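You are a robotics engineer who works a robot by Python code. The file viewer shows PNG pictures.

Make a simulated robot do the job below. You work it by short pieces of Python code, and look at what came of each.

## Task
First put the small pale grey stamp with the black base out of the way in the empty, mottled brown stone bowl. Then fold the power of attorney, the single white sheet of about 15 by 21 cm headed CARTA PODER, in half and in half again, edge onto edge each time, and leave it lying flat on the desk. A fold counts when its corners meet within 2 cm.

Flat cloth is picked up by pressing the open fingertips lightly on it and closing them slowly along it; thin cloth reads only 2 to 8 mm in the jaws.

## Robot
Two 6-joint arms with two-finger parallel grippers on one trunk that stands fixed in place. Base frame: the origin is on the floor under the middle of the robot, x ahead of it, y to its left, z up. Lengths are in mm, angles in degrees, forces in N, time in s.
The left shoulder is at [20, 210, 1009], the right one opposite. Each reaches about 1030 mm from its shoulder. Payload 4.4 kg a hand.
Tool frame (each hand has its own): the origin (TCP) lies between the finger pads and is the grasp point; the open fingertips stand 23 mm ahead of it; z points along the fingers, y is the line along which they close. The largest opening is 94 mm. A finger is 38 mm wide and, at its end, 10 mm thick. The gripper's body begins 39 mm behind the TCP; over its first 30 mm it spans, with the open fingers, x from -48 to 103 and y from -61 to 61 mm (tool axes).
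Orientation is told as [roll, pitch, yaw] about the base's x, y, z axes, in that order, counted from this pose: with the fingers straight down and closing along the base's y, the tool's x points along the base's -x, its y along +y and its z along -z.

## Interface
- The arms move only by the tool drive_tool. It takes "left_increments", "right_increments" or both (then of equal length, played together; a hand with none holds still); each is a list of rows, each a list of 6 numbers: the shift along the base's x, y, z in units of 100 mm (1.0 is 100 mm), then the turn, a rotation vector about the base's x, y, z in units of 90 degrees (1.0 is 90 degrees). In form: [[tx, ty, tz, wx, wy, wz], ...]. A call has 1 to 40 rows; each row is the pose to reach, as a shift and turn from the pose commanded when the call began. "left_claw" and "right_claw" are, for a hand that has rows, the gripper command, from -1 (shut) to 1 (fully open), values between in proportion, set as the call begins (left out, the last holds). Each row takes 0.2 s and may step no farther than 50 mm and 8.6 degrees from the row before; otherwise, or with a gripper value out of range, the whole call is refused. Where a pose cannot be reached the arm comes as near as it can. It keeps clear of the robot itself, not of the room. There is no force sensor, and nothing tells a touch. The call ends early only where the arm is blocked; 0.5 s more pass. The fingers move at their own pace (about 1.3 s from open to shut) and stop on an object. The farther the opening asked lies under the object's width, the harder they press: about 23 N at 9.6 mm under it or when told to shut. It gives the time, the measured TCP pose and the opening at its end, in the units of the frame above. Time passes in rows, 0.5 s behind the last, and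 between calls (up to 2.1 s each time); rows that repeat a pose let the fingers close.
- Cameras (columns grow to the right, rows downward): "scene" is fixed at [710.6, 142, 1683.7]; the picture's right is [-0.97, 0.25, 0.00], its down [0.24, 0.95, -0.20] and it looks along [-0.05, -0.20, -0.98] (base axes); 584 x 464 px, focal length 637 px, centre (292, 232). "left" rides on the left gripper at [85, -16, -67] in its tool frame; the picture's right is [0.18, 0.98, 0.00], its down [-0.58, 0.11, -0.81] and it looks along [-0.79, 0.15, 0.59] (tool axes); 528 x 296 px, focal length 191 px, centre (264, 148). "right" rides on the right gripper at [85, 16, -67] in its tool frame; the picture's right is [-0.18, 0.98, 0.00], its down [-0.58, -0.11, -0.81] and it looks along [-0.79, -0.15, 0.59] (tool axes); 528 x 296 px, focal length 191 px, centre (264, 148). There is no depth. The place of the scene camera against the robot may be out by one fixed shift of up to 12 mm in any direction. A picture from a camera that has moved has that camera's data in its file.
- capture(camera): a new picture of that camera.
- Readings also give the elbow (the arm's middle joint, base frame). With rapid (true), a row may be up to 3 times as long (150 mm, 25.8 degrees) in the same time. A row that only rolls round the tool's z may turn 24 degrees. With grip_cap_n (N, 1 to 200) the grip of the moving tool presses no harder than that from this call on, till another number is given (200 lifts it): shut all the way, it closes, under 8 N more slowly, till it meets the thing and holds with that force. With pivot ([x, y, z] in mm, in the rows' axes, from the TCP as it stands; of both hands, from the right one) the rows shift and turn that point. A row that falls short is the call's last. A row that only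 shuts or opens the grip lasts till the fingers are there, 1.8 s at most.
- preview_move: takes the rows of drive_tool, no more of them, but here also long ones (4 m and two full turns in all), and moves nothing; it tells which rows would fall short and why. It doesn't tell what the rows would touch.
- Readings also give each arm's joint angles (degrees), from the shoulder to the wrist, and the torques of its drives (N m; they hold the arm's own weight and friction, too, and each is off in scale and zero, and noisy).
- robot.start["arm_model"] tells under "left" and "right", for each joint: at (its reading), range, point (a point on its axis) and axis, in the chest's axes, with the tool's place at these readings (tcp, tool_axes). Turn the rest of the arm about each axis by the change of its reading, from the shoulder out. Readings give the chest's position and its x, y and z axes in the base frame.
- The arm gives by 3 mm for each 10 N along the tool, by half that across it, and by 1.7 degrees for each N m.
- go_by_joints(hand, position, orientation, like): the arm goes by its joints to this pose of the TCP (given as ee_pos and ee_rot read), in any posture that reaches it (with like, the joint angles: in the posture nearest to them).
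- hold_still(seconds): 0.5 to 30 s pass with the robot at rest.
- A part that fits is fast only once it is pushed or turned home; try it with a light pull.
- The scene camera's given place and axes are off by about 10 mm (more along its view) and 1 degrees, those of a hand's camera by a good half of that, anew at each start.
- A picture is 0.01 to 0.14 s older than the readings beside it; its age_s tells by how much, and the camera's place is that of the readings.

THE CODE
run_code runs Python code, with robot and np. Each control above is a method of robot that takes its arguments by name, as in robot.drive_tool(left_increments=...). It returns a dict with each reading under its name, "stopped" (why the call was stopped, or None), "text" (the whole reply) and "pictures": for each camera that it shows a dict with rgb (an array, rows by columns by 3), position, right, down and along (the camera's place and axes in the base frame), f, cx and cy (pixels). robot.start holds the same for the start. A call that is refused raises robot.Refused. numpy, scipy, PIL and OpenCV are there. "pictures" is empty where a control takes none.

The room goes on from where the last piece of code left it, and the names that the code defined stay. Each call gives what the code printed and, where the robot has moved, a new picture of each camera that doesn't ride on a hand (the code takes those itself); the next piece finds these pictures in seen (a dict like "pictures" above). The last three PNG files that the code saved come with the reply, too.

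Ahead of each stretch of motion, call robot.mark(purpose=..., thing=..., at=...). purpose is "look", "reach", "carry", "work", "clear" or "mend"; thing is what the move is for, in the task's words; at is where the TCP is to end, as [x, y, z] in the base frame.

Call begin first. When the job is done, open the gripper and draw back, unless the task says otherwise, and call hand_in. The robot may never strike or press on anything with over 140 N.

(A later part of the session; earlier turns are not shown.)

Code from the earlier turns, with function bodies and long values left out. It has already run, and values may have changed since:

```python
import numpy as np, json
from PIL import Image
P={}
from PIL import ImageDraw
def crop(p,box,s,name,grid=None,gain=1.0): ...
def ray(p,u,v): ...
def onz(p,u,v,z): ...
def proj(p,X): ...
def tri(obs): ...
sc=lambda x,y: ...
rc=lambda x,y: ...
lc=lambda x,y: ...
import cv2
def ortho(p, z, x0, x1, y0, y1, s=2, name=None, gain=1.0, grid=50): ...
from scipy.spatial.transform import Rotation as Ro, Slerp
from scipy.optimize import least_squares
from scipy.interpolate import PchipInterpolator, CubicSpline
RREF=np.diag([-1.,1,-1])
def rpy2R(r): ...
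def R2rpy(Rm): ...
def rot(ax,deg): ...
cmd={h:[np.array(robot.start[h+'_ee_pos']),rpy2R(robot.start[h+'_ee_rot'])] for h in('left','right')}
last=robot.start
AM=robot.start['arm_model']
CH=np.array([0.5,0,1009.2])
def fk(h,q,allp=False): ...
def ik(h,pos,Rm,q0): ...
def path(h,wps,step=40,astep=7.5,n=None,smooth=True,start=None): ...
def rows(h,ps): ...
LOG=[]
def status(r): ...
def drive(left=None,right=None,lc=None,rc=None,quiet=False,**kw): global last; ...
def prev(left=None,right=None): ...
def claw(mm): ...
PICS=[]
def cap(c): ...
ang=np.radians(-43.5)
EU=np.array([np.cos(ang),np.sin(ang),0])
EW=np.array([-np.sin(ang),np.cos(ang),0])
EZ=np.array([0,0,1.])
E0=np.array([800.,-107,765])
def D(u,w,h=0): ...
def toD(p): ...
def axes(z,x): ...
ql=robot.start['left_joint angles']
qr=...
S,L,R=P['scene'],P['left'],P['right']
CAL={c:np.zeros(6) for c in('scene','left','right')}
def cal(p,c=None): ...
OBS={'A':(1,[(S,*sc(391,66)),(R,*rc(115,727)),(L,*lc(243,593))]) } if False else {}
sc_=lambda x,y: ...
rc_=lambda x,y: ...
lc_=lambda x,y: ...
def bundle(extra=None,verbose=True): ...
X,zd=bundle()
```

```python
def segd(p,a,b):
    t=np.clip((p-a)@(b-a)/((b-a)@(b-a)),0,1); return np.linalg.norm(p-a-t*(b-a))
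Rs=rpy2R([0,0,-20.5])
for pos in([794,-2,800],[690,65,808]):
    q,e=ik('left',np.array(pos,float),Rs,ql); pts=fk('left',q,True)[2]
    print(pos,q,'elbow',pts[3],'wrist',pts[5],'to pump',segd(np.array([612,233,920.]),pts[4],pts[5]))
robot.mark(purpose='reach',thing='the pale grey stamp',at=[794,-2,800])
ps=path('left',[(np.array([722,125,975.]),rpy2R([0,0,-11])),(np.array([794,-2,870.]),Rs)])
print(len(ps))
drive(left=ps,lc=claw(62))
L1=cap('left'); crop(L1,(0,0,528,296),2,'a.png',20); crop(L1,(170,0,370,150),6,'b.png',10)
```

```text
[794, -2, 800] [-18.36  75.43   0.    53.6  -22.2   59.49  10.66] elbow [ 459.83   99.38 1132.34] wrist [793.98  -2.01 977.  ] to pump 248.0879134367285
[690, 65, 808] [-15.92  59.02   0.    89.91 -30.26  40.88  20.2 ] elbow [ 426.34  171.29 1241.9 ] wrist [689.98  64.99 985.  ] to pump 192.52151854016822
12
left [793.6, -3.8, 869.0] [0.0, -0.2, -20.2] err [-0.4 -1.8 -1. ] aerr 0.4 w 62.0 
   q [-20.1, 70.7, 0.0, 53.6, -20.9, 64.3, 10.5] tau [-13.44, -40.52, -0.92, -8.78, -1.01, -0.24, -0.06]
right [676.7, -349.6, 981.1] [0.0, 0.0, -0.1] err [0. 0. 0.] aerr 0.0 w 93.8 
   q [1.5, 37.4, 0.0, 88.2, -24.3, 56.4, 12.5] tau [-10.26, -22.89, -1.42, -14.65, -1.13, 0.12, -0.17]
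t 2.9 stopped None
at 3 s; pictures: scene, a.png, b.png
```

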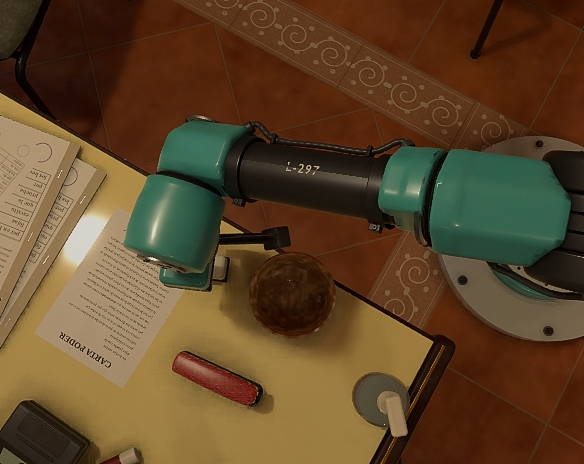

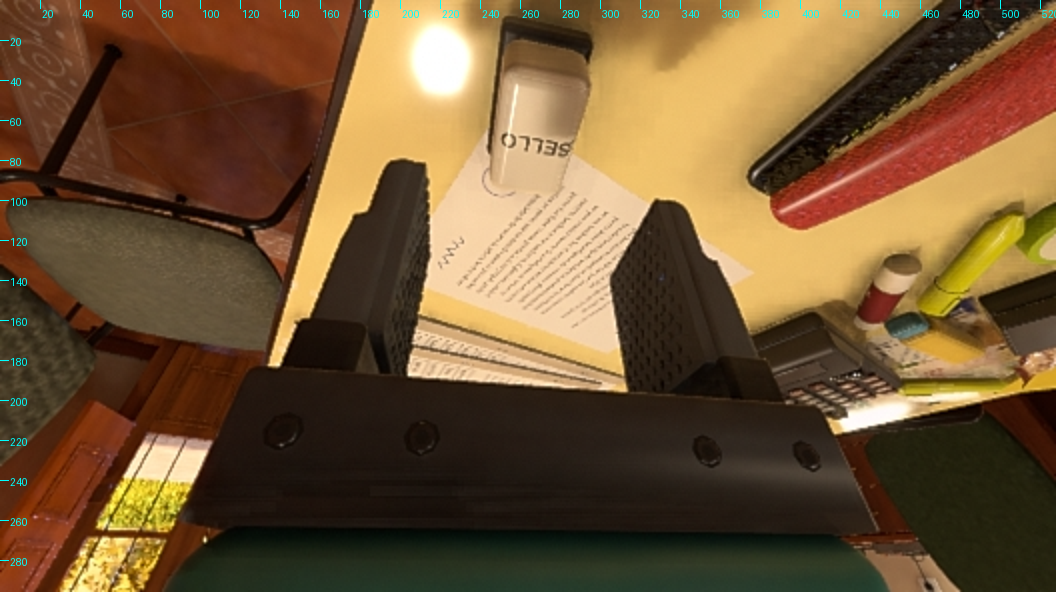

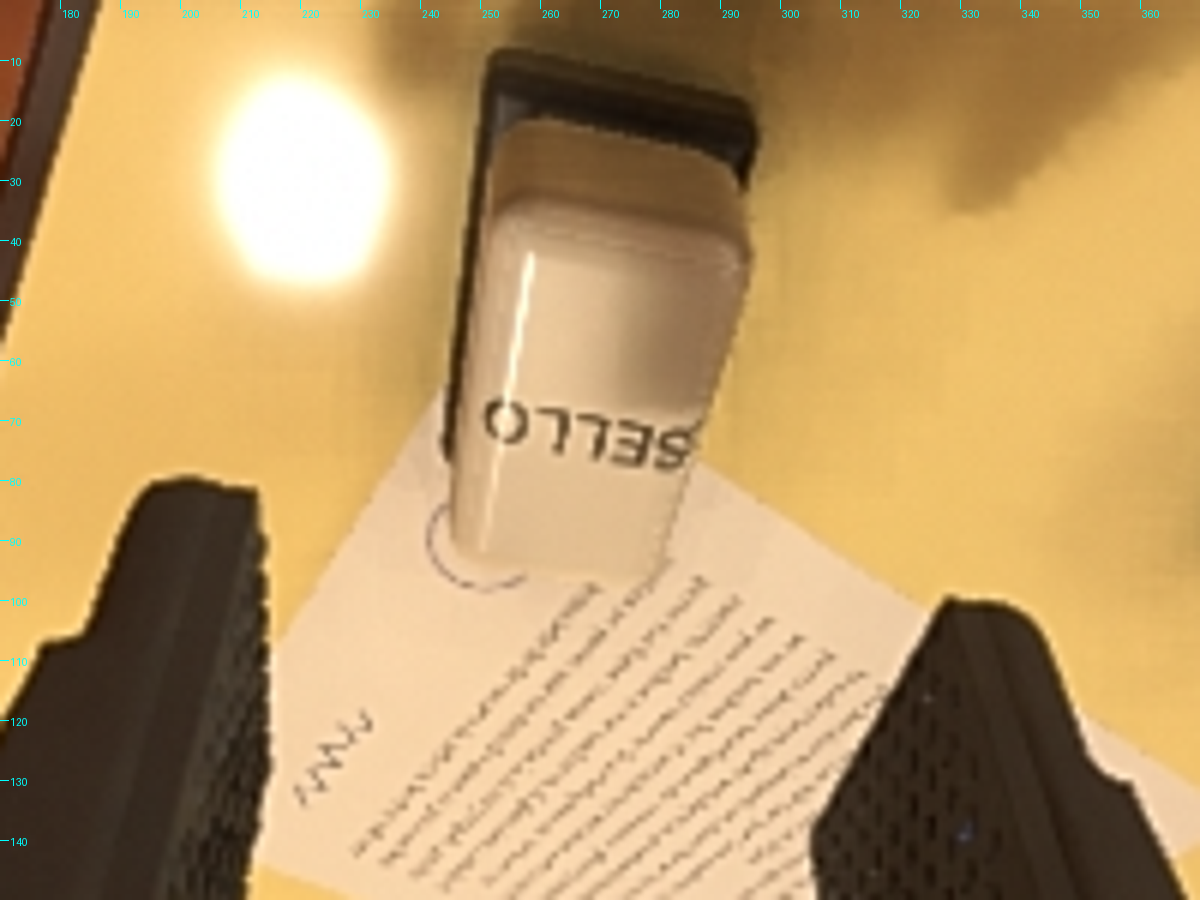

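```python
crop(L1,(200,100,400,200),6,'a.png',10)
OBS['sello'][1].append((L1,170+590/6,435/6))
OBS['sig'][1].append((L1,170+335/6,757/6))
OBS['C'][1].append((L1,377,136))
X,zd=bundle()
ortho(cal(L1),zd,740,1080,-160,200,3,'b.png')
```

```text
cost 5.485192687634627 zd 762.7816755382704 +- 3.447492414487055 {'scene': array([-0.25,  6.98, 19.06, -0.83,  0.03, -0.59]), 'left': array([-1.05,  2.11,  1.17, -0.27,  0.25,  0.14]), 'right': array([-0.82,  0.  , -1.18,  0.16,  0.14,  0.02])}
A [ 904.58 -120.24  762.96] [84.97 62.39 -2.04] [[0.0, 0.1], [-0.2, -0.1], [0.2, -0.5]]
B [1051.53   30.2   762.82] [ 88.01 272.67  -2.18] [[-0.1, 0.1], [-0.4, -0.2]]
C [945.43 134.07 762.67] [-60.45 274.97  -2.33] [[-0.0, -0.2], [0.4, -0.0], [-0.0, 0.2]]
O [837.67 -25.83 762.76] [-28.55  84.81  -2.24] [[0.0, -0.0], [0.0, 0.1]]
sig [888.93 -71.81 762.71] [40.29 86.74 -2.29] [[0.1, 0.0], [0.0, 0.1], [0.1, 0.2], [-0.3, 0.2]]
file [ 910.4  -170.4   765.74] [123.73  30.     0.74] [[-0.0, 0.0], [-0.1, -0.1]]
sello [795.17  -1.01 802.04] [-76.46  73.55  37.04] [[-0.0, -0.1], [0.1, 0.4], [0.0, -0.2]]
at 3 s; pictures: a.png, b.png
```

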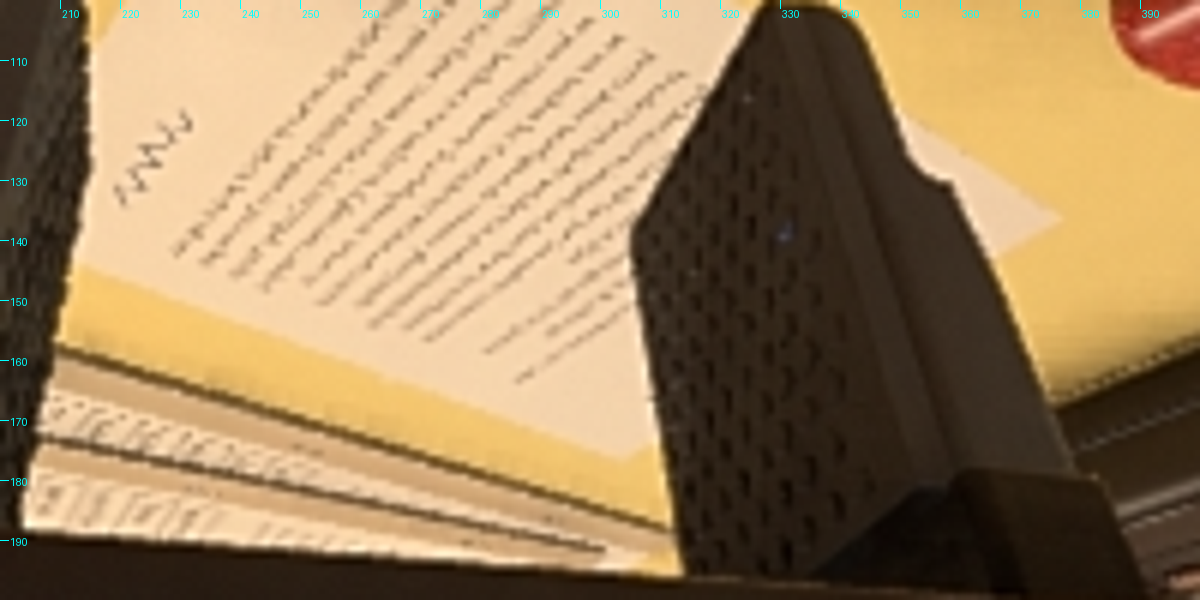

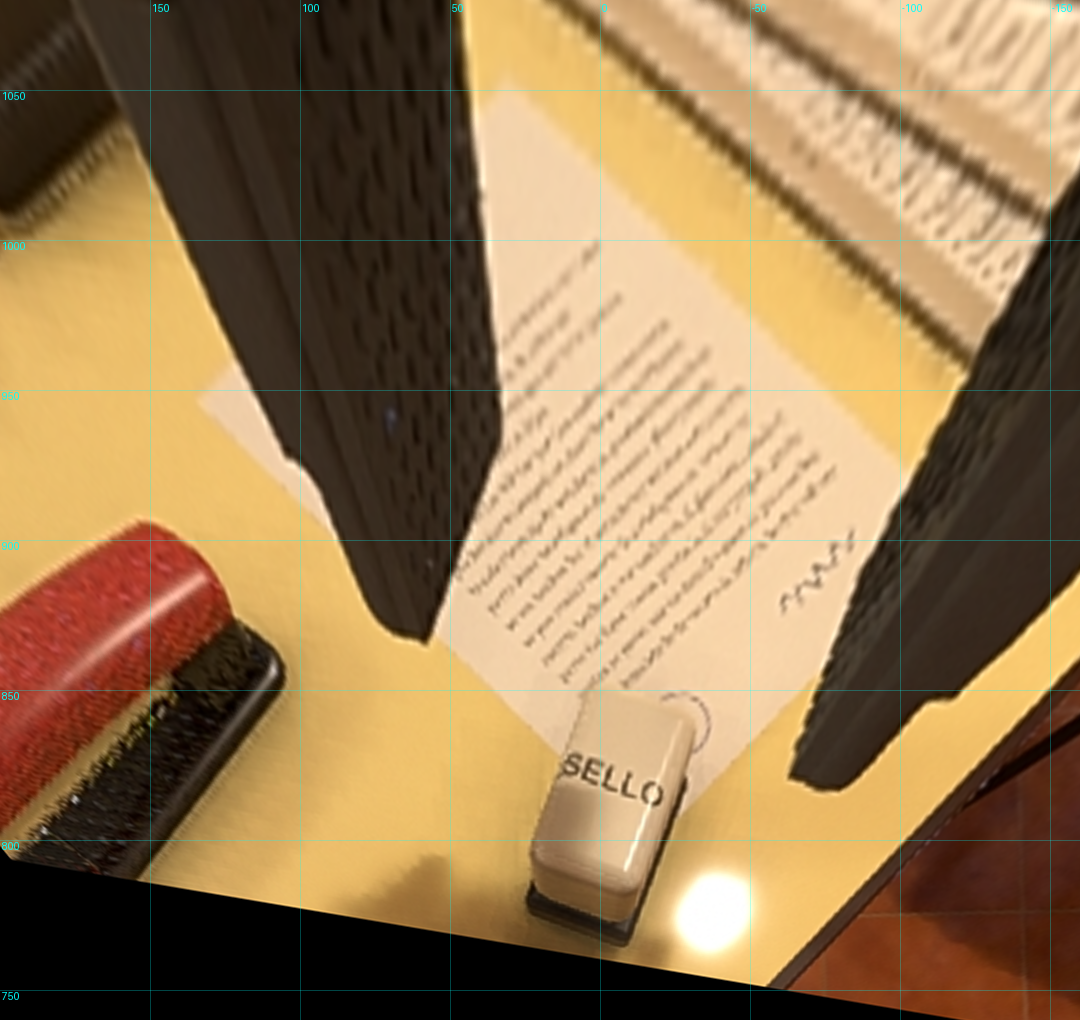

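```python
robot.mark(purpose='reach',thing='the pale grey stamp',at=[795,0,801])
drive(left=path('left',[(np.array([795.3,0,801.]),Rs)],step=30),quiet=True)
drive(left=[tuple(cmd['left'])],lc=-1,grip_cap_n=15)
L2=cap('left'); crop(L2,(0,0,528,296),2,'a.png',20)
```

```text
left [793.8, -1.7, 798.9] [-0.1, -0.2, -20.2] err [-1.5 -1.7 -2.1] aerr 0.4 w 31.7 
   q [-18.3, 75.5, 0.0, 53.5, -22.2, 59.4, 10.9] tau [-14.01, -40.83, -1.04, -8.07, -0.88, -0.22, -0.04]
right [676.7, -349.6, 981.1] [0.0, 0.0, -0.1] err [0. 0. 0.] aerr 0.0 w 93.8 
   q [1.5, 37.4, 0.0, 88.2, -24.3, 56.4, 12.5] tau [-10.38, -23.03, -1.88, -14.06, -1.13, 0.13, -0.12]
t 6.0 stopped None
at 6 s; pictures: scene, a.png
```

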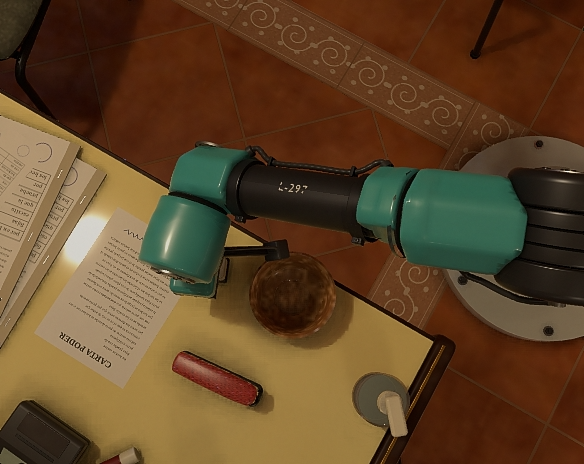

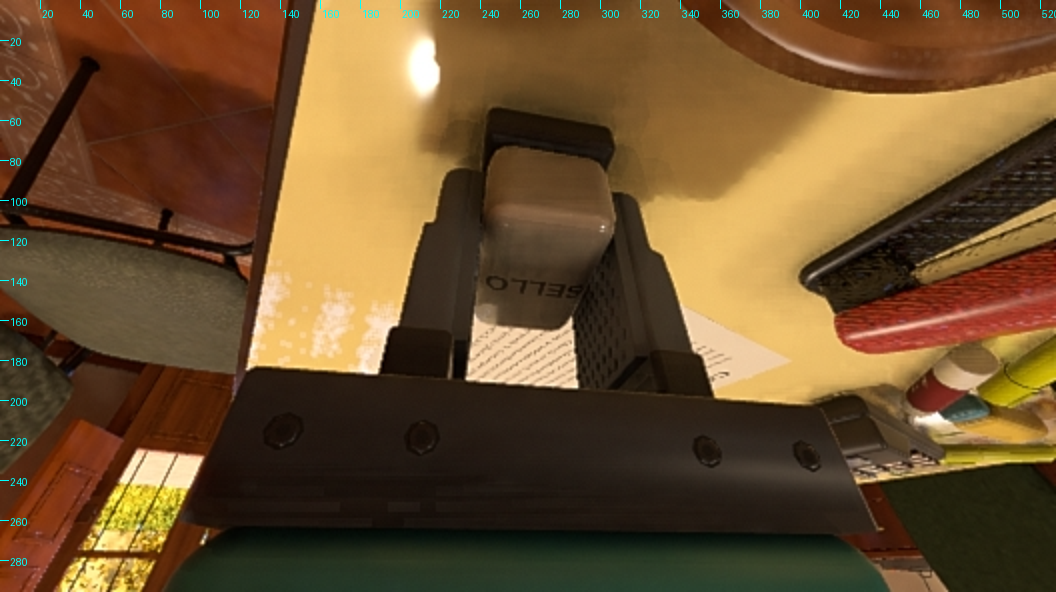

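```python
robot.mark(purpose='carry',thing='the pale grey stamp, into the stone bowl',at=[691,67,811])
Rb=rpy2R([0,0,10])
ps=path('left',[(np.array([793,1,835.]),Rs),(np.array([765,19,868.]),rpy2R([0,0,-12])),(np.array([712,54,868.]),rpy2R([0,0,4])),(np.array([692,68,850.]),Rb)],step=35)
drive(left=ps)
L3=cap('left'); S3=cap('scene'); crop(L3,(0,0,528,296),2,'a.png',20)
ortho(cal(L3),805,600,800,-40,170,4,'b.png')
```

```text
left [687.2, 68.2, 849.0] [0.0, -0.1, 10.2] err [-4.8  0.2 -1. ] aerr 0.2 w 31.7 
   q [-17.1, 55.6, 0.0, 89.9, -28.3, 44.2, 49.4] tau [-11.49, -35.57, -1.0, -6.88, -0.66, -0.16, -0.07]
right [676.7, -349.6, 981.1] [0.0, 0.0, -0.1] err [0. 0. 0.] aerr 0.0 w 93.8 
   q [1.5, 37.4, 0.0, 88.2, -24.3, 56.4, 12.5] tau [-10.38, -22.92, -1.85, -14.36, -1.28, 0.22, -0.05]
t 8.0 stopped None
at 8 s; pictures: scene, a.png, b.png
```

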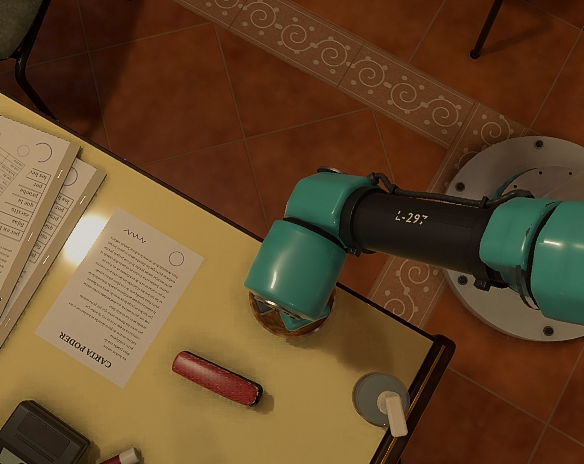

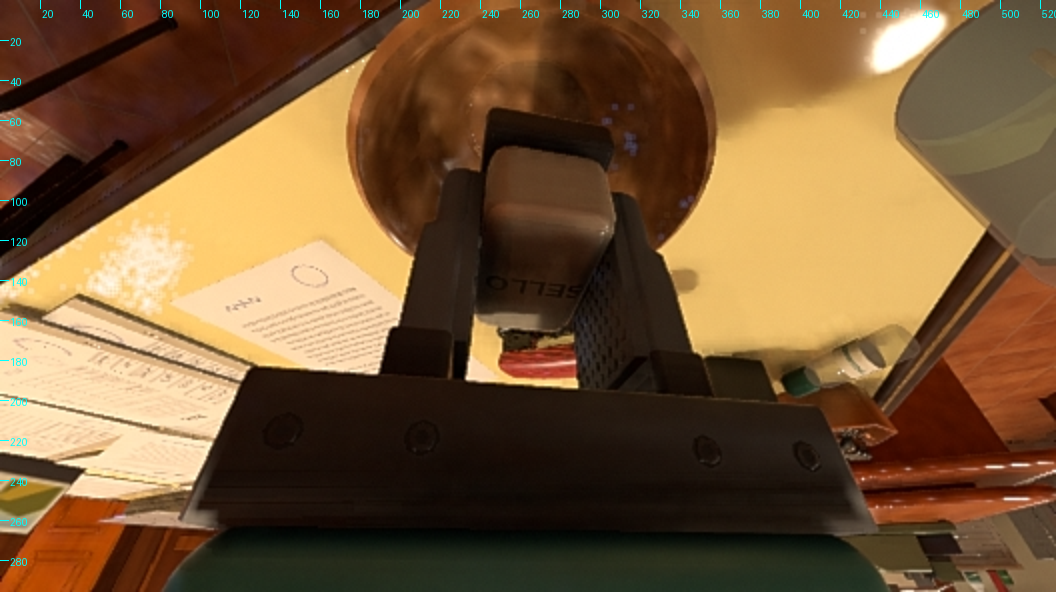

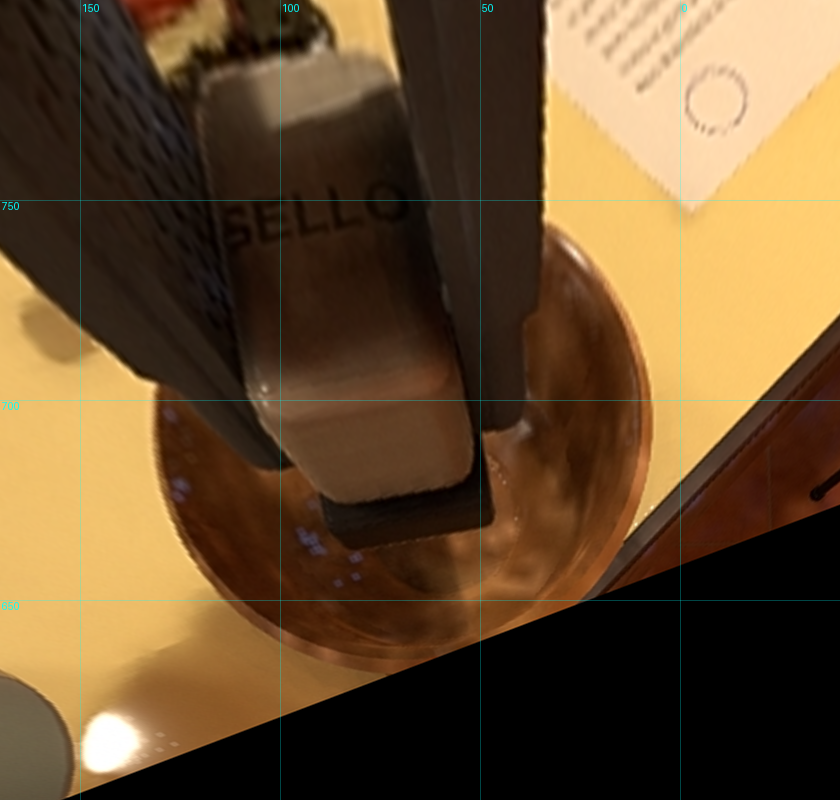

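```python
drive(left=path('left',[(np.array([693,68.5,809.]),Rb)],step=16))
L4=cap('left'); crop(L4,(100,0,430,200),4,'a.png',20,1.5)
```

```text
left [692.7, 65.7, 814.6] [0.1, -0.6, 10.2] err [-0.3 -2.8  5.6] aerr 0.6 w 31.6 
   q [-15.9, 58.5, 0.0, 89.7, -30.7, 41.2, 51.0] tau [-8.4, -28.06, -1.07, -4.53, -0.32, -0.31, -0.09]
right [676.5, -349.6, 981.3] [0.0, 0.0, -0.1] err [-0.2  0.   0.2] aerr 0.0 w 93.8 
   q [1.5, 37.4, 0.0, 88.2, -24.3, 56.4, 12.5] tau [-10.07, -22.86, -1.24, -13.55, -1.21, 0.19, -0.09]
t 9.2 stopped None
at 9 s; pictures: scene, a.png
```

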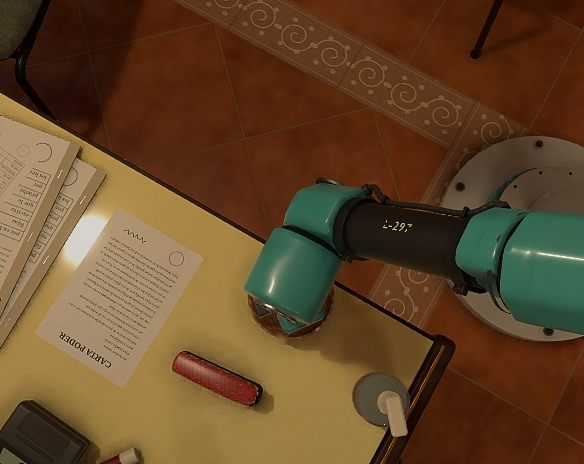

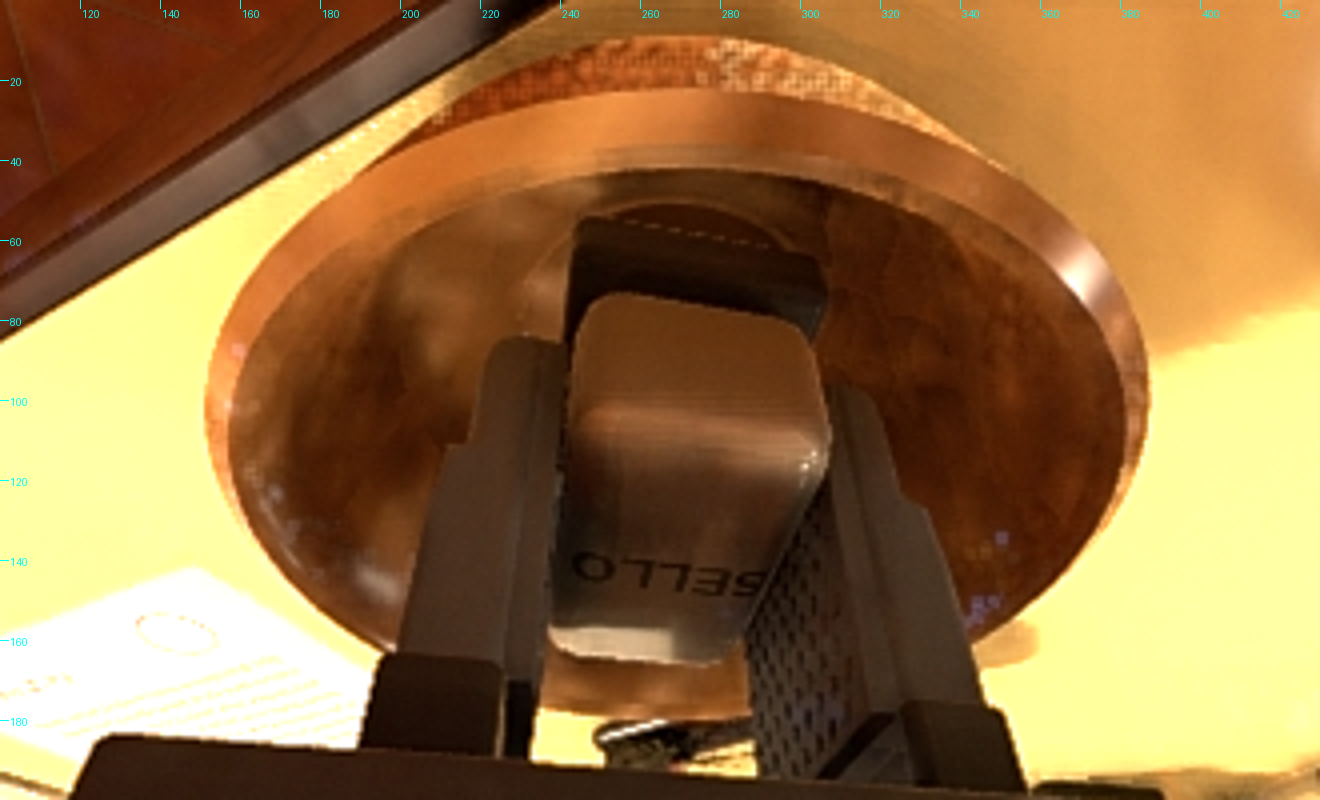

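```python
OBS['Dc']=(1,[(L3,323/2,239/2)])
crop(S3,(20,190,260,410),5,'a.png',20,1.5)
def orthoD(p,h,u0,u1,w0,w1,s=3,name=None,gain=1.0,grid=20,pts=None):
    us=np.arange(u0,u1,1/s)+.5/s; ws=np.arange(w1,w0,-1/s)-.5/s
    Wg,Ug=np.meshgrid(ws,us,indexing='ij')
    q=E0+Ug[...,None]*EU+Wg[...,None]*EW+h*EZ-p['position']
    w=q@p['along']; w=np.where(w>1,w,1e-3)
    u=p['cx']+p['f']*(q@p['right'])/w-0.5; v=p['cy']+p['f']*(q@p['down'])/w-0.5
    o=cv2.remap(p['rgb'],u.astype(np.float32),v.astype(np.float32),cv2.INTER_CUBIC)
    im=Image.fromarray(np.clip(o*float(gain),0,255).astype(np.uint8)); d=ImageDraw.Draw(im,'RGBA')
    for x in range(int(np.ceil(u0/grid)*grid),u1,grid):
        d.line([((x-u0)*s,0),((x-u0)*s,im.height)],fill=(0,255,255,45)); d.text(((x-u0)*s+2,2),str(x),fill=(0,255,255))
    for y in range(int(np.ceil(w0/grid)*grid),w1,grid):
        d.line([(0,(w1-y)*s),(im.width,(w1-y)*s)],fill=(0,255,255,45)); d.text((2,(w1-y)*s),str(y),fill=(0,255,255))
    if pts is not None:
        for a in pts: d.ellipse([((a[0]-u0)*s-2,(w1-a[1])*s-2),((a[0]-u0)*s+2,(w1-a[1])*s+2)],fill=(255,0,0))
    if name: im.save(name)
    return im
orthoD(cal(S3),-2,-280,160,-50,300,3,'b.png',1.5)
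orthoD(cal(L1),-2,-120,200,-50,150,3,'c.png')
def toolpt(p,u,v,x):
    o,d=ray(cal(p),u,v); o=p['R'].T@(o-p['tcp']); d=p['R'].T@d; return o+d*(x-o[0])/d[0]
for a in [(947,597),(1000,603),(1035,630),(1100,770),(1133,785)]: print(toolpt(L1,170+a[0]/6,a[1]/6,19))
print(toolpt(L1,170+812/6,835/6,-19))
for a in [(960,468),(1090,478),(1150,590)]: print(toolpt(L1,200+a[0]/6,100+a[1]/6,19))
print('stapler tip',tri([(cal(S),*sc_(632,683)),(cal(L1),787/2,212/2)]))
```

```text
[19.   32.54 18.7 ]
[19.   38.02 19.03]
[19.   40.77 15.8 ]
[19.   42.11 -1.56]
[19.   44.79 -2.83]
[-19.    33.65  20.17]
[ 19.    36.33 -30.22]
[ 19.    46.56 -30.09]
[ 19.    47.69 -38.26]
stapler tip (array([859.76, 115.72, 790.61]), [np.float64(0.18661694999750064), np.float64(0.18661694999775244)])
at 9 s; pictures: a.png, b.png, c.png
```

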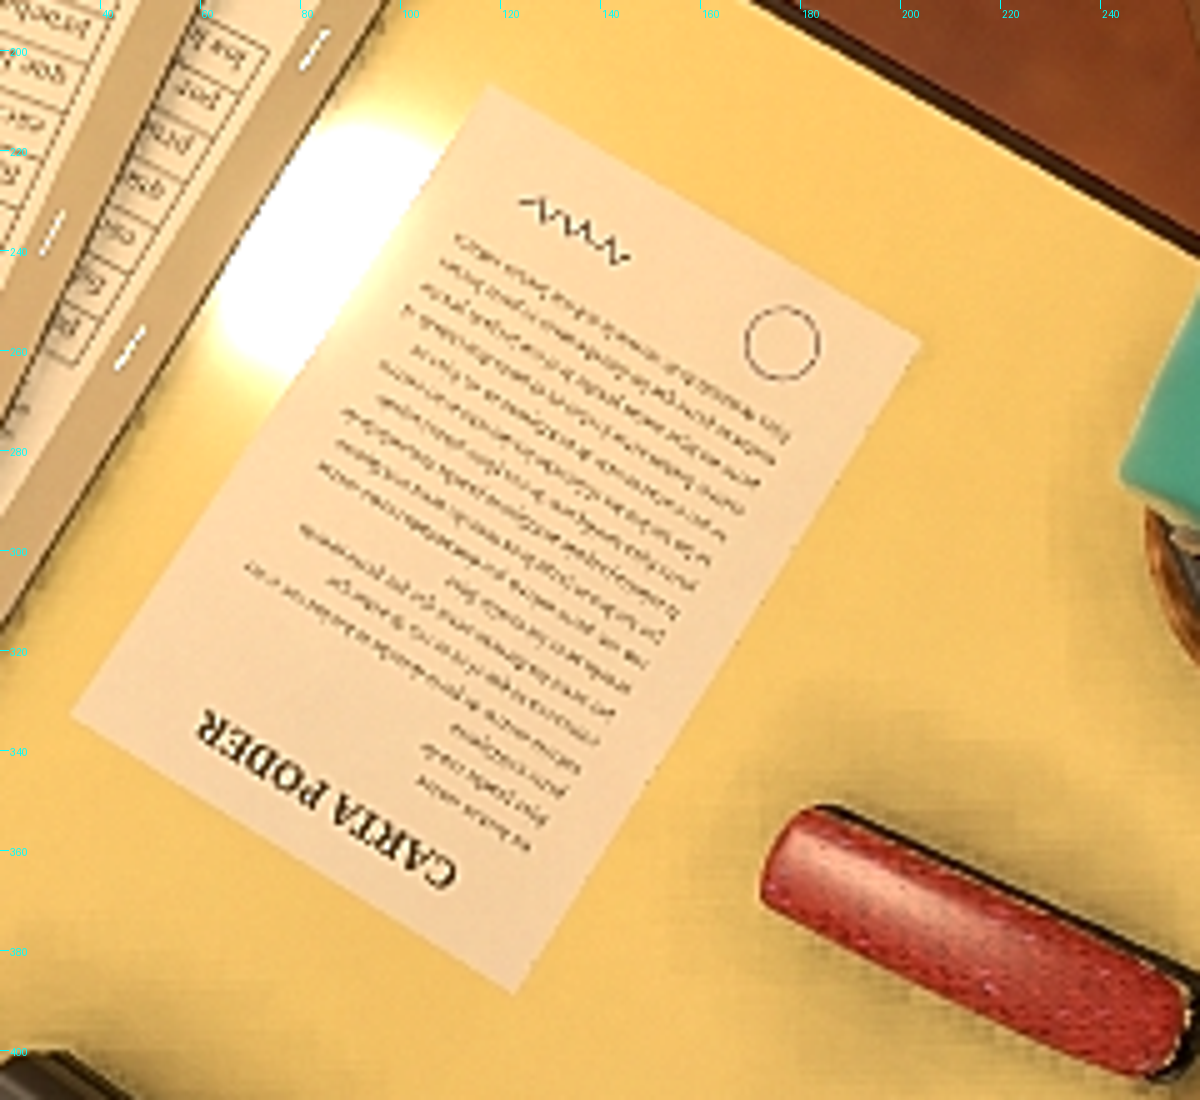

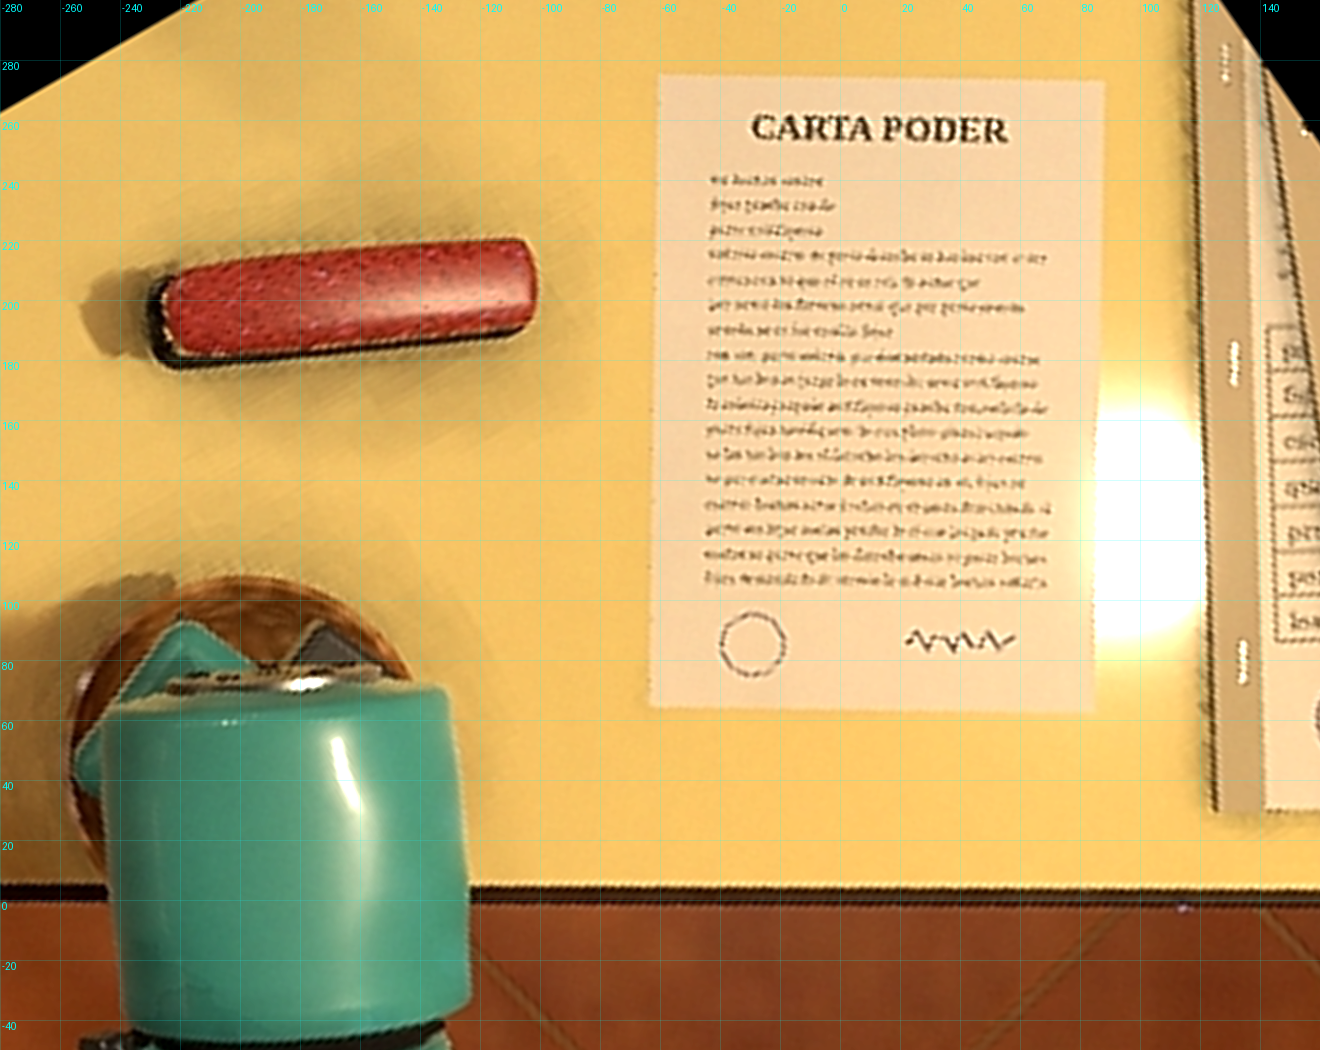

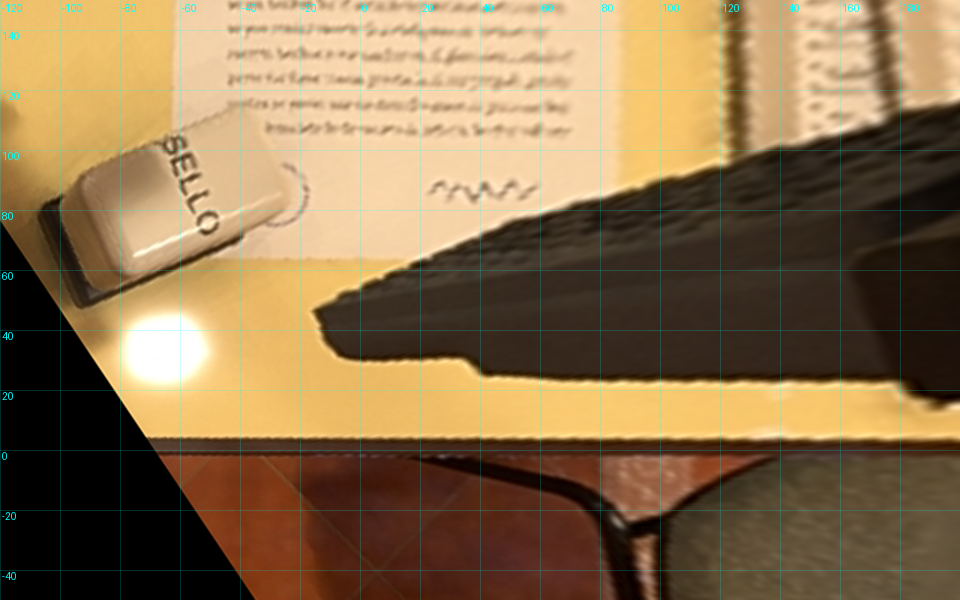

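```python
OBS['Dc']=(1,[(L3,323/2,239/2),(S3,20+922/5,190+343/5)])
OBS['O'][1].append((L3,309.5/2,276/2)); OBS['A'][1].append((L3,171/2,301/2))
X,zd=bundle()
ZD=zd-765
def chk(h,ps,q0=None,every=1):
    q=np.array(q0 if q0 is not None else last[h+'_joint angles'])
    for i,(p,Rm) in enumerate(ps):
        q,e=ik(h,p,Rm,q)
        if i%every==0 or i==len(ps)-1 or e>0.5: print(i,toD(p).round(0),q.round(0),'e %.1f'%e)
    return q
# left press pose: fingertips along the near edge, lean about the closing axis
def Rleft(yawD,tilt):
    # yawD=0: camera side towards -w, closing along u
    return rot(EZ,yawD)@rot(EU,tilt)@axes(-EZ,-EW)
def tipPose(u,w,h,Rm):
    # pose with the lower (camera side) edge of the fingertips at u,w,h
    return (D(u,w,h)-23*Rm[:,2]-19*Rm[:,0],Rm)
C0=np.array([12.,169]); PC=np.array([-24.,73])
keys=[(0,12,169,8),(25,-5,138,5),(40,-12,119,3),(54,-17,100,2),(72,-12,68,2),(89.2,2,37,2)]
def dragposes(h):
    out=[]
    for th,cu,cw,t in keys:
        a=np.radians(-th); M=np.array([[np.cos(a),-np.sin(a)],[np.sin(a),np.cos(a)]])
        c=np.array([cu,cw])+M@(PC-C0); out.append(tipPose(c[0],c[1],h,Rleft(-th,t)))
    return out
chk('left',dragposes(ZD))
RG=axes(EW,EU)
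pr=path('right',[(D(70,-170,150),Slerp([0,1],Ro.from_matrix([cmd['right'][1],RG]))(0.55).as_matrix()),(D(88,-110,35),RG)],astep=8.3)
chk('right',pr,every=3)
print(prev(right=pr)['text'])
```

```text
cost 7.661680335785436 zd 762.2358893838378 +- 3.4056939672276187 {'scene': array([-0.77,  5.64, 19.62, -0.89,  0.06, -0.69]), 'left': array([-1.36,  2.43,  0.91, -0.19,  0.28,  0.09]), 'right': array([-1.14, -0.19, -0.77,  0.16,  0.16, -0.02])}
A [ 904.68 -120.2   762.21] [85.02 62.48 -2.79] [[0.1, 0.3], [-0.1, -0.1], [0.5, -0.8], [-0.9, 0.8]]
B [1051.41   30.24  762.28] [ 87.89 272.61  -2.72] [[-0.1, 0.1], [-0.4, -0.2]]
C [945.23 134.01 762.17] [-60.55 274.79  -2.83] [[-0.0, -0.2], [0.5, -0.0], [-0.2, -0.0]]
O [837.63 -26.21 762.28] [-28.32  84.51  -2.72] [[0.0, -0.1], [-0.1, 0.2], [0.3, -0.1]]
sig [889.01 -72.06 762.25] [40.51 86.62 -2.75] [[0.0, 0.0], [-0.0, 0.1], [0.2, 0.0], [-0.2, -0.0]]
file [ 910.34 -170.19  766.18] [123.54  30.12   1.18] [[-0.0, 0.0], [-0.1, -0.1]]
sello [795.07  -1.28 802.16] [-76.35  73.29  37.16] [[-0.0, -0.1], [0.1, 0.3], [0.0, -0.1]]
Dc [798.66 -16.72 762.23] [-63.12  64.57  -2.77] [[0.2, 0.1], [-0.0, -0.1]]
0 [-24.  89.  23.] [-20.  89.   0.  26. -28.  70.  76.] e 0.0
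1 [-71.  82.  22.] [-18.  76.   0.  56. -28.  54.  56.] e 0.0
2 [-90.  82.  21.] [-17.  74.   0.  60. -26.  53.  40.] e 0.0
3 [-101.   83.   21.] [-17.  72.   0.  62. -25.  52.  26.] e 0.0
4 [-97.  78.  21.] [-17.  73.   0.  62. -24.  52.   7.] e 0.0
5 [-76.  72.  21.] [-18.  76.   0.  55. -22.  56. -11.] e 0.0
0 [  77. -258.  215.] [  1.  37.   0.  90. -26.  54.  12.] e 0.0
3 [  72. -232.  204.] [  0.  35.   0. 102. -46.  33.  17.] e 0.0
6 [  69. -205.  186.] [   7.   34.    0.  113. -109.   16.   58.] e 0.0
9 [  69. -181.  162.] [  12.   38.    0.  109. -164.   18.   92.] e 17.5
10 [  70. -173.  154.] [  11.   40.    0.  108. -164.   21.   87.] e 35.5
11 [  71. -166.  145.] [  11.   41.    0.  107. -164.   23.   83.] e 53.9
12 [  72. -159.  135.] [  10.   43.    0.  106. -164.   25.   78.] e 72.8
13 [  73. -152.  124.] [   9.   45.    0.  105. -164.   27.   73.] e 92.0
14 [  75. -144.  112.] [   9.   47.    0.  104. -164.   27.   69.] e 111.5
15 [  77. -137.   98.] [   9.   48.    0.  102. -164.   27.   63.] e 131.1
16 [  79. -130.   84.] [   9.   50.    0.  100. -164.   25.   57.] e 150.5
17 [  82. -124.   69.] [   9.   52.    0.   97. -164.   21.   50.] e 169.5
18 [  84. -117.   54.] [   9.   54.    0.   93. -164.   14.   40.] e 187.4
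19 [  87. -112.   41.] [  10.   56.    0.   88. -164.    4.   30.] e 200.4
20 [  88. -110.   35.] [ 17.  65.   0.  92. -69. -66. -82.] e 0.0
right hand would fall short: row 10, 11, 12, 13, 14, 15, 16, 17, 18, 19, 20, 21 (row 10: joint 4 at its end (1 is at the shoulder); short by 10.0 mm and 7.0 degrees; another posture of the arm reaches the last pose)
at 9 s; pictures: scene
```

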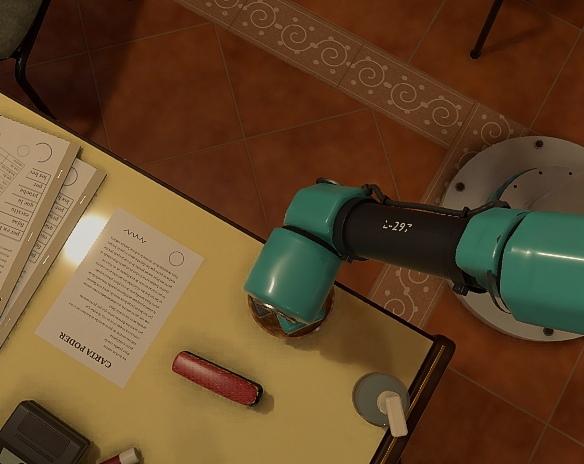

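```python
def jpath(h,q1,target,step=44,astep=8.0):
    q0,_=ik(h,cmd[h][0],cmd[h][1],last[h+'_joint angles'])
    T=[fk(h,q0+(q1-q0)*t) for t in np.linspace(0,1,25)[1:-1]]+[target]
    return path(h,T,step=step,astep=astep)
tg=(D(88,-110,35),RG)
q1,e=ik('right',*tg,[15,66,0,90,110,66,98]); print(q1,e)
pr=jpath('right',q1,tg)
chk('right',pr,every=4); print(len(pr),prev(right=pr)['text'])
ok='every row' in prev(right=pr)['text']
if ok:
    robot.mark(purpose='clear',thing='the pale grey stamp',at=[693,67,858])
    p0=np.array([693,67.5,813.5])
    drive(left=[(p0,Rb)],lc=claw(44),quiet=True)
    up=(np.array([694,66,858.]),rpy2R([0,0,12]))
    drive(left=path('left',[up],step=30),quiet=True)
    hov=tipPose(*PC,ZD+8,Rleft(0,8))
    robot.mark(purpose='reach',thing='the power of attorney',at=list(map(float,dragposes(ZD)[0][0])))
    mid=(np.array([775,20,858.]),Slerp([0,1],Ro.from_matrix([up[1],hov[1]]))(0.65).as_matrix())
    pl=path('left',[mid,(hov[0]+np.array([-3,0,22]),hov[1]),hov],n=len(pr))
    drive(left=pl,right=pr)
    L5=cap('left'); R5=cap('right'); crop(L5,(0,0,528,296),2,'a.png',20)
    def rview(p,name,s=3,box=(0,0,528,215),k=-1,gain=1.0):
        crop(p,box,s,name,20,gain); Image.open(name).rotate(-90*k,expand=True).save(name)
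    rview(R5,'b.png',2)
```

```text
[ 20.23  66.95   0.    68.66  97.72  62.31 121.59] 4.364168353059923e-13
0 [  75. -260.  211.] [  2.  38.   0.  88. -23.  56.  14.] e 0.0
4 [  51. -249.  162.] [ 4. 42.  0. 85. -7. 57. 29.] e 0.0
8 [  28. -228.  123.] [ 7. 46.  0. 83. 11. 58. 44.] e 0.0
12 [  12. -201.   94.] [ 9. 50.  0. 80. 28. 59. 59.] e 0.0
16 [   8. -171.   74.] [12. 54.  0. 77. 45. 60. 74.] e 0.0
20 [  19. -142.   60.] [15. 58.  0. 74. 62. 61. 90.] e 0.0
24 [  46. -120.   49.] [ 17.  63.   0.  72.  80.  61. 105.] e 0.0
28 [  84. -110.   36.] [ 20.  67.   0.  69.  96.  62. 120.] e 0.0
29 [  88. -110.   35.] [ 20.  67.   0.  69.  98.  62. 122.] e 0.0
30 right hand would fall short: row 25, 26, 27, 28, 29, 30 (row 25: joint 4 at its end (1 is at the shoulder); short by 3.0 mm and 107.0 degrees; another posture of the arm reaches the last pose)
at 9 s; pictures: scene
```

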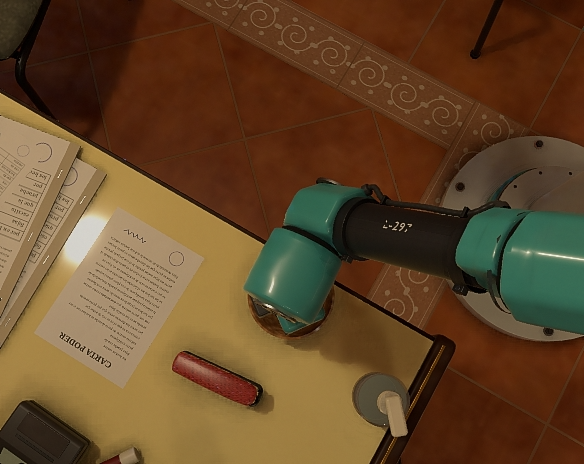

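```python
q0r,_=ik('right',*cmd['right'],last['right_joint angles'])
TR=[fk('right',q0r+(q1-q0r)*t) for t in np.linspace(0,1,25)[1:-1]]+[tg]
pr1=path('right',TR[:13],step=44,astep=8.2)
t=prev(right=pr1)['text']; print(len(pr1),t)
def rview(p,name,s=3,box=(0,0,528,215),k=-1,gain=1.0):
    crop(p,box,s,name,20,gain); Image.open(name).rotate(-90*k,expand=True).save(name)
if 'every row' in t:
    robot.mark(purpose='clear',thing='the pale grey stamp',at=[694,66,858])
    p0=np.array([693,67.5,813.5])
    drive(left=[(p0,Rb)],lc=claw(44),quiet=True)
    up=(np.array([694,66,858.]),rpy2R([0,0,12]))
    drive(left=path('left',[up],step=30),quiet=True)
    hov=tipPose(*PC,ZD+8,Rleft(0,8))
    robot.mark(purpose='reach',thing='the power of attorney',at=list(map(float,dragposes(ZD)[0][0])))
    mid=(np.array([775,20,858.]),Slerp([0,1],Ro.from_matrix([up[1],hov[1]]))(0.65).as_matrix())
    pl=path('left',[mid,(hov[0]+np.array([-3,0,22]),hov[1]),hov],n=len(pr1))
    drive(left=pl,right=pr1)
    L5=cap('left'); R5=cap('right'); crop(L5,(0,0,528,296),2,'a.png',20); crop(R5,(0,0,528,296),2,'b.png',20)
```

```text
17 every row is in reach
left [842.6, -26.3, 795.9] [-0.1, -8.0, 46.7] err [-0.99 -0.1   0.24] aerr 0.2 w 43.9 
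   q [-19.8, 88.4, 0.0, 27.4, -27.9, 70.1, 76.6] tau [-14.38, -42.13, -1.46, -9.08, -1.13, -0.37, 0.05]
right [683.6, -239.5, 843.2] [-19.0, 52.8, -119.1] err [-1.03  0.91  1.2 ] aerr 0.3 w 93.8 
   q [11.5, 53.3, 0.0, 77.8, 41.9, 59.3, 71.7] tau [-11.38, -26.47, -1.89, -12.0, 0.55, 0.72, -0.09]
t 15.3 stopped None
at 15 s; pictures: scene, a.png, b.png
```

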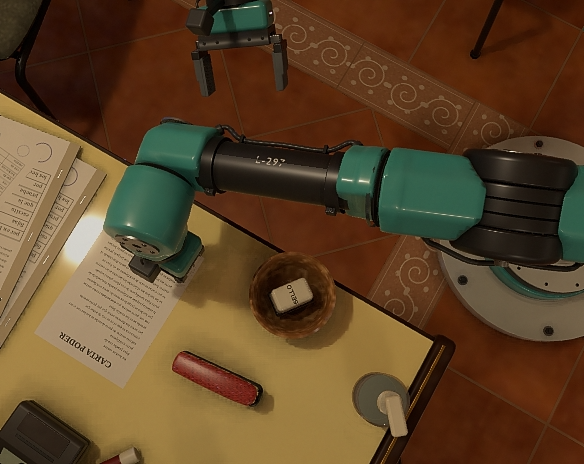

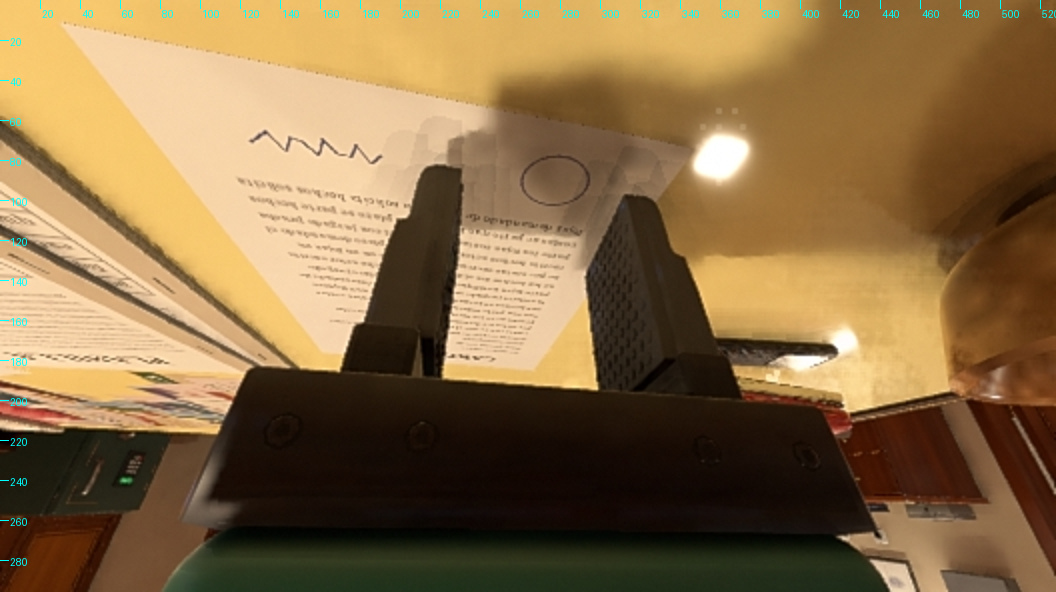

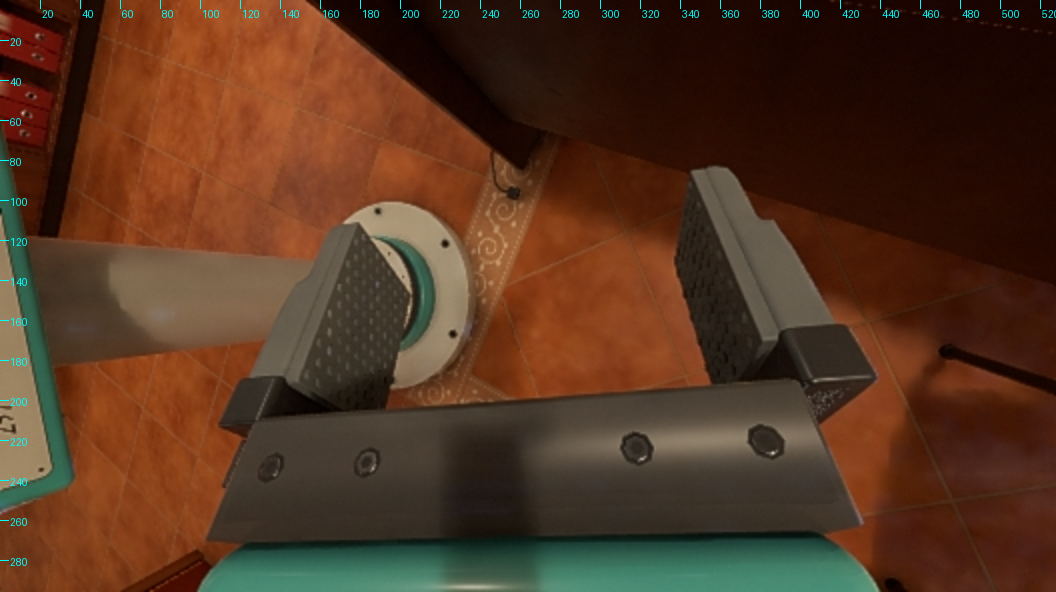

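```python
OBS['A'][1].append((L5,63/2,24/2)); OBS['O'][1].append((L5,555/2,180.5/2)); OBS['sig'][1].append((L5,315/2,147/2)); OBS['C'][1].append((L5,535/2,370/2)); OBS['Dc'][1].append((L5,693/2,149/2))
X,zd=bundle()
ZD=zd-765
drive(left=path('left',[tipPose(*PC,ZD-3,Rleft(0,8))],n=3))
L6=cap('left'); crop(L6,(150,30,380,160),5,'a.png',10)
```

```text
cost 10.732316324984337 zd 762.9228116890846 +- 3.073118490974784 {'scene': array([-0.26,  7.02, 20.91, -0.69,  0.02, -0.68]), 'left': array([-2.58,  1.89,  1.27, -0.31,  0.14,  0.15]), 'right': array([-2.25,  0.04, -0.91,  0.14,  0.17, -0.05])}
A [ 904.09 -121.56  762.98] [85.53 61.09 -2.02] [[0.1, 0.4], [-0.1, -0.1], [0.7, -0.7], [-1.0, 1.0], [-0.0, -0.2]]
B [1050.29   28.52  762.97] [ 88.27 270.6   -2.03] [[-0.1, 0.1], [-0.3, -0.2]]
C [944.18 132.02 762.94] [-59.95 272.63  -2.06] [[-0.0, -0.2], [0.6, -0.0], [0.4, -0.1], [-0.9, -0.4]]
O [836.84 -27.77 762.93] [-27.81  82.83  -2.07] [[0.2, -0.0], [0.0, 0.1], [0.1, -0.2], [-0.3, 0.1]]
sig [888.56 -74.09 762.83] [41.58 84.83 -2.17] [[-0.1, -0.2], [-0.4, 0.2], [0.1, 0.0], [-0.5, 0.3], [0.6, 0.1]]
file [ 909.67 -171.79  766.88] [124.15  28.49   1.88] [[0.0, -0.0], [0.0, 0.0]]
sello [794.56  -2.81 802.52] [-75.66  71.83  37.52] [[0.0, -0.0], [0.1, 0.2], [-0.0, -0.1]]
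Dc [798.21 -18.27 762.88] [-62.38  63.12  -2.12] [[-0.0, 0.0], [-0.0, 0.0], [0.1, 0.0]]
left [842.9, -25.8, 785.8] [-0.1, -7.9, 46.7] err [-0.69  0.4   0.46] aerr 0.2 w 43.9 
   q [-19.6, 89.9, 0.0, 25.4, -27.8, 70.6, 76.1] tau [-12.8, -39.89, -0.83, -7.55, -0.97, -0.33, 0.02]
right [683.3, -239.5, 843.2] [-19.0, 52.7, -119.0] err [-1.33  0.91  1.2 ] aerr 0.2 w 93.8 
   q [11.5, 53.2, 0.0, 77.9, 41.8, 59.3, 71.7] tau [-11.3, -26.38, -1.55, -12.34, 0.62, 0.58, -0.04]
t 16.5 stopped None
at 16 s; pictures: scene, a.png
```

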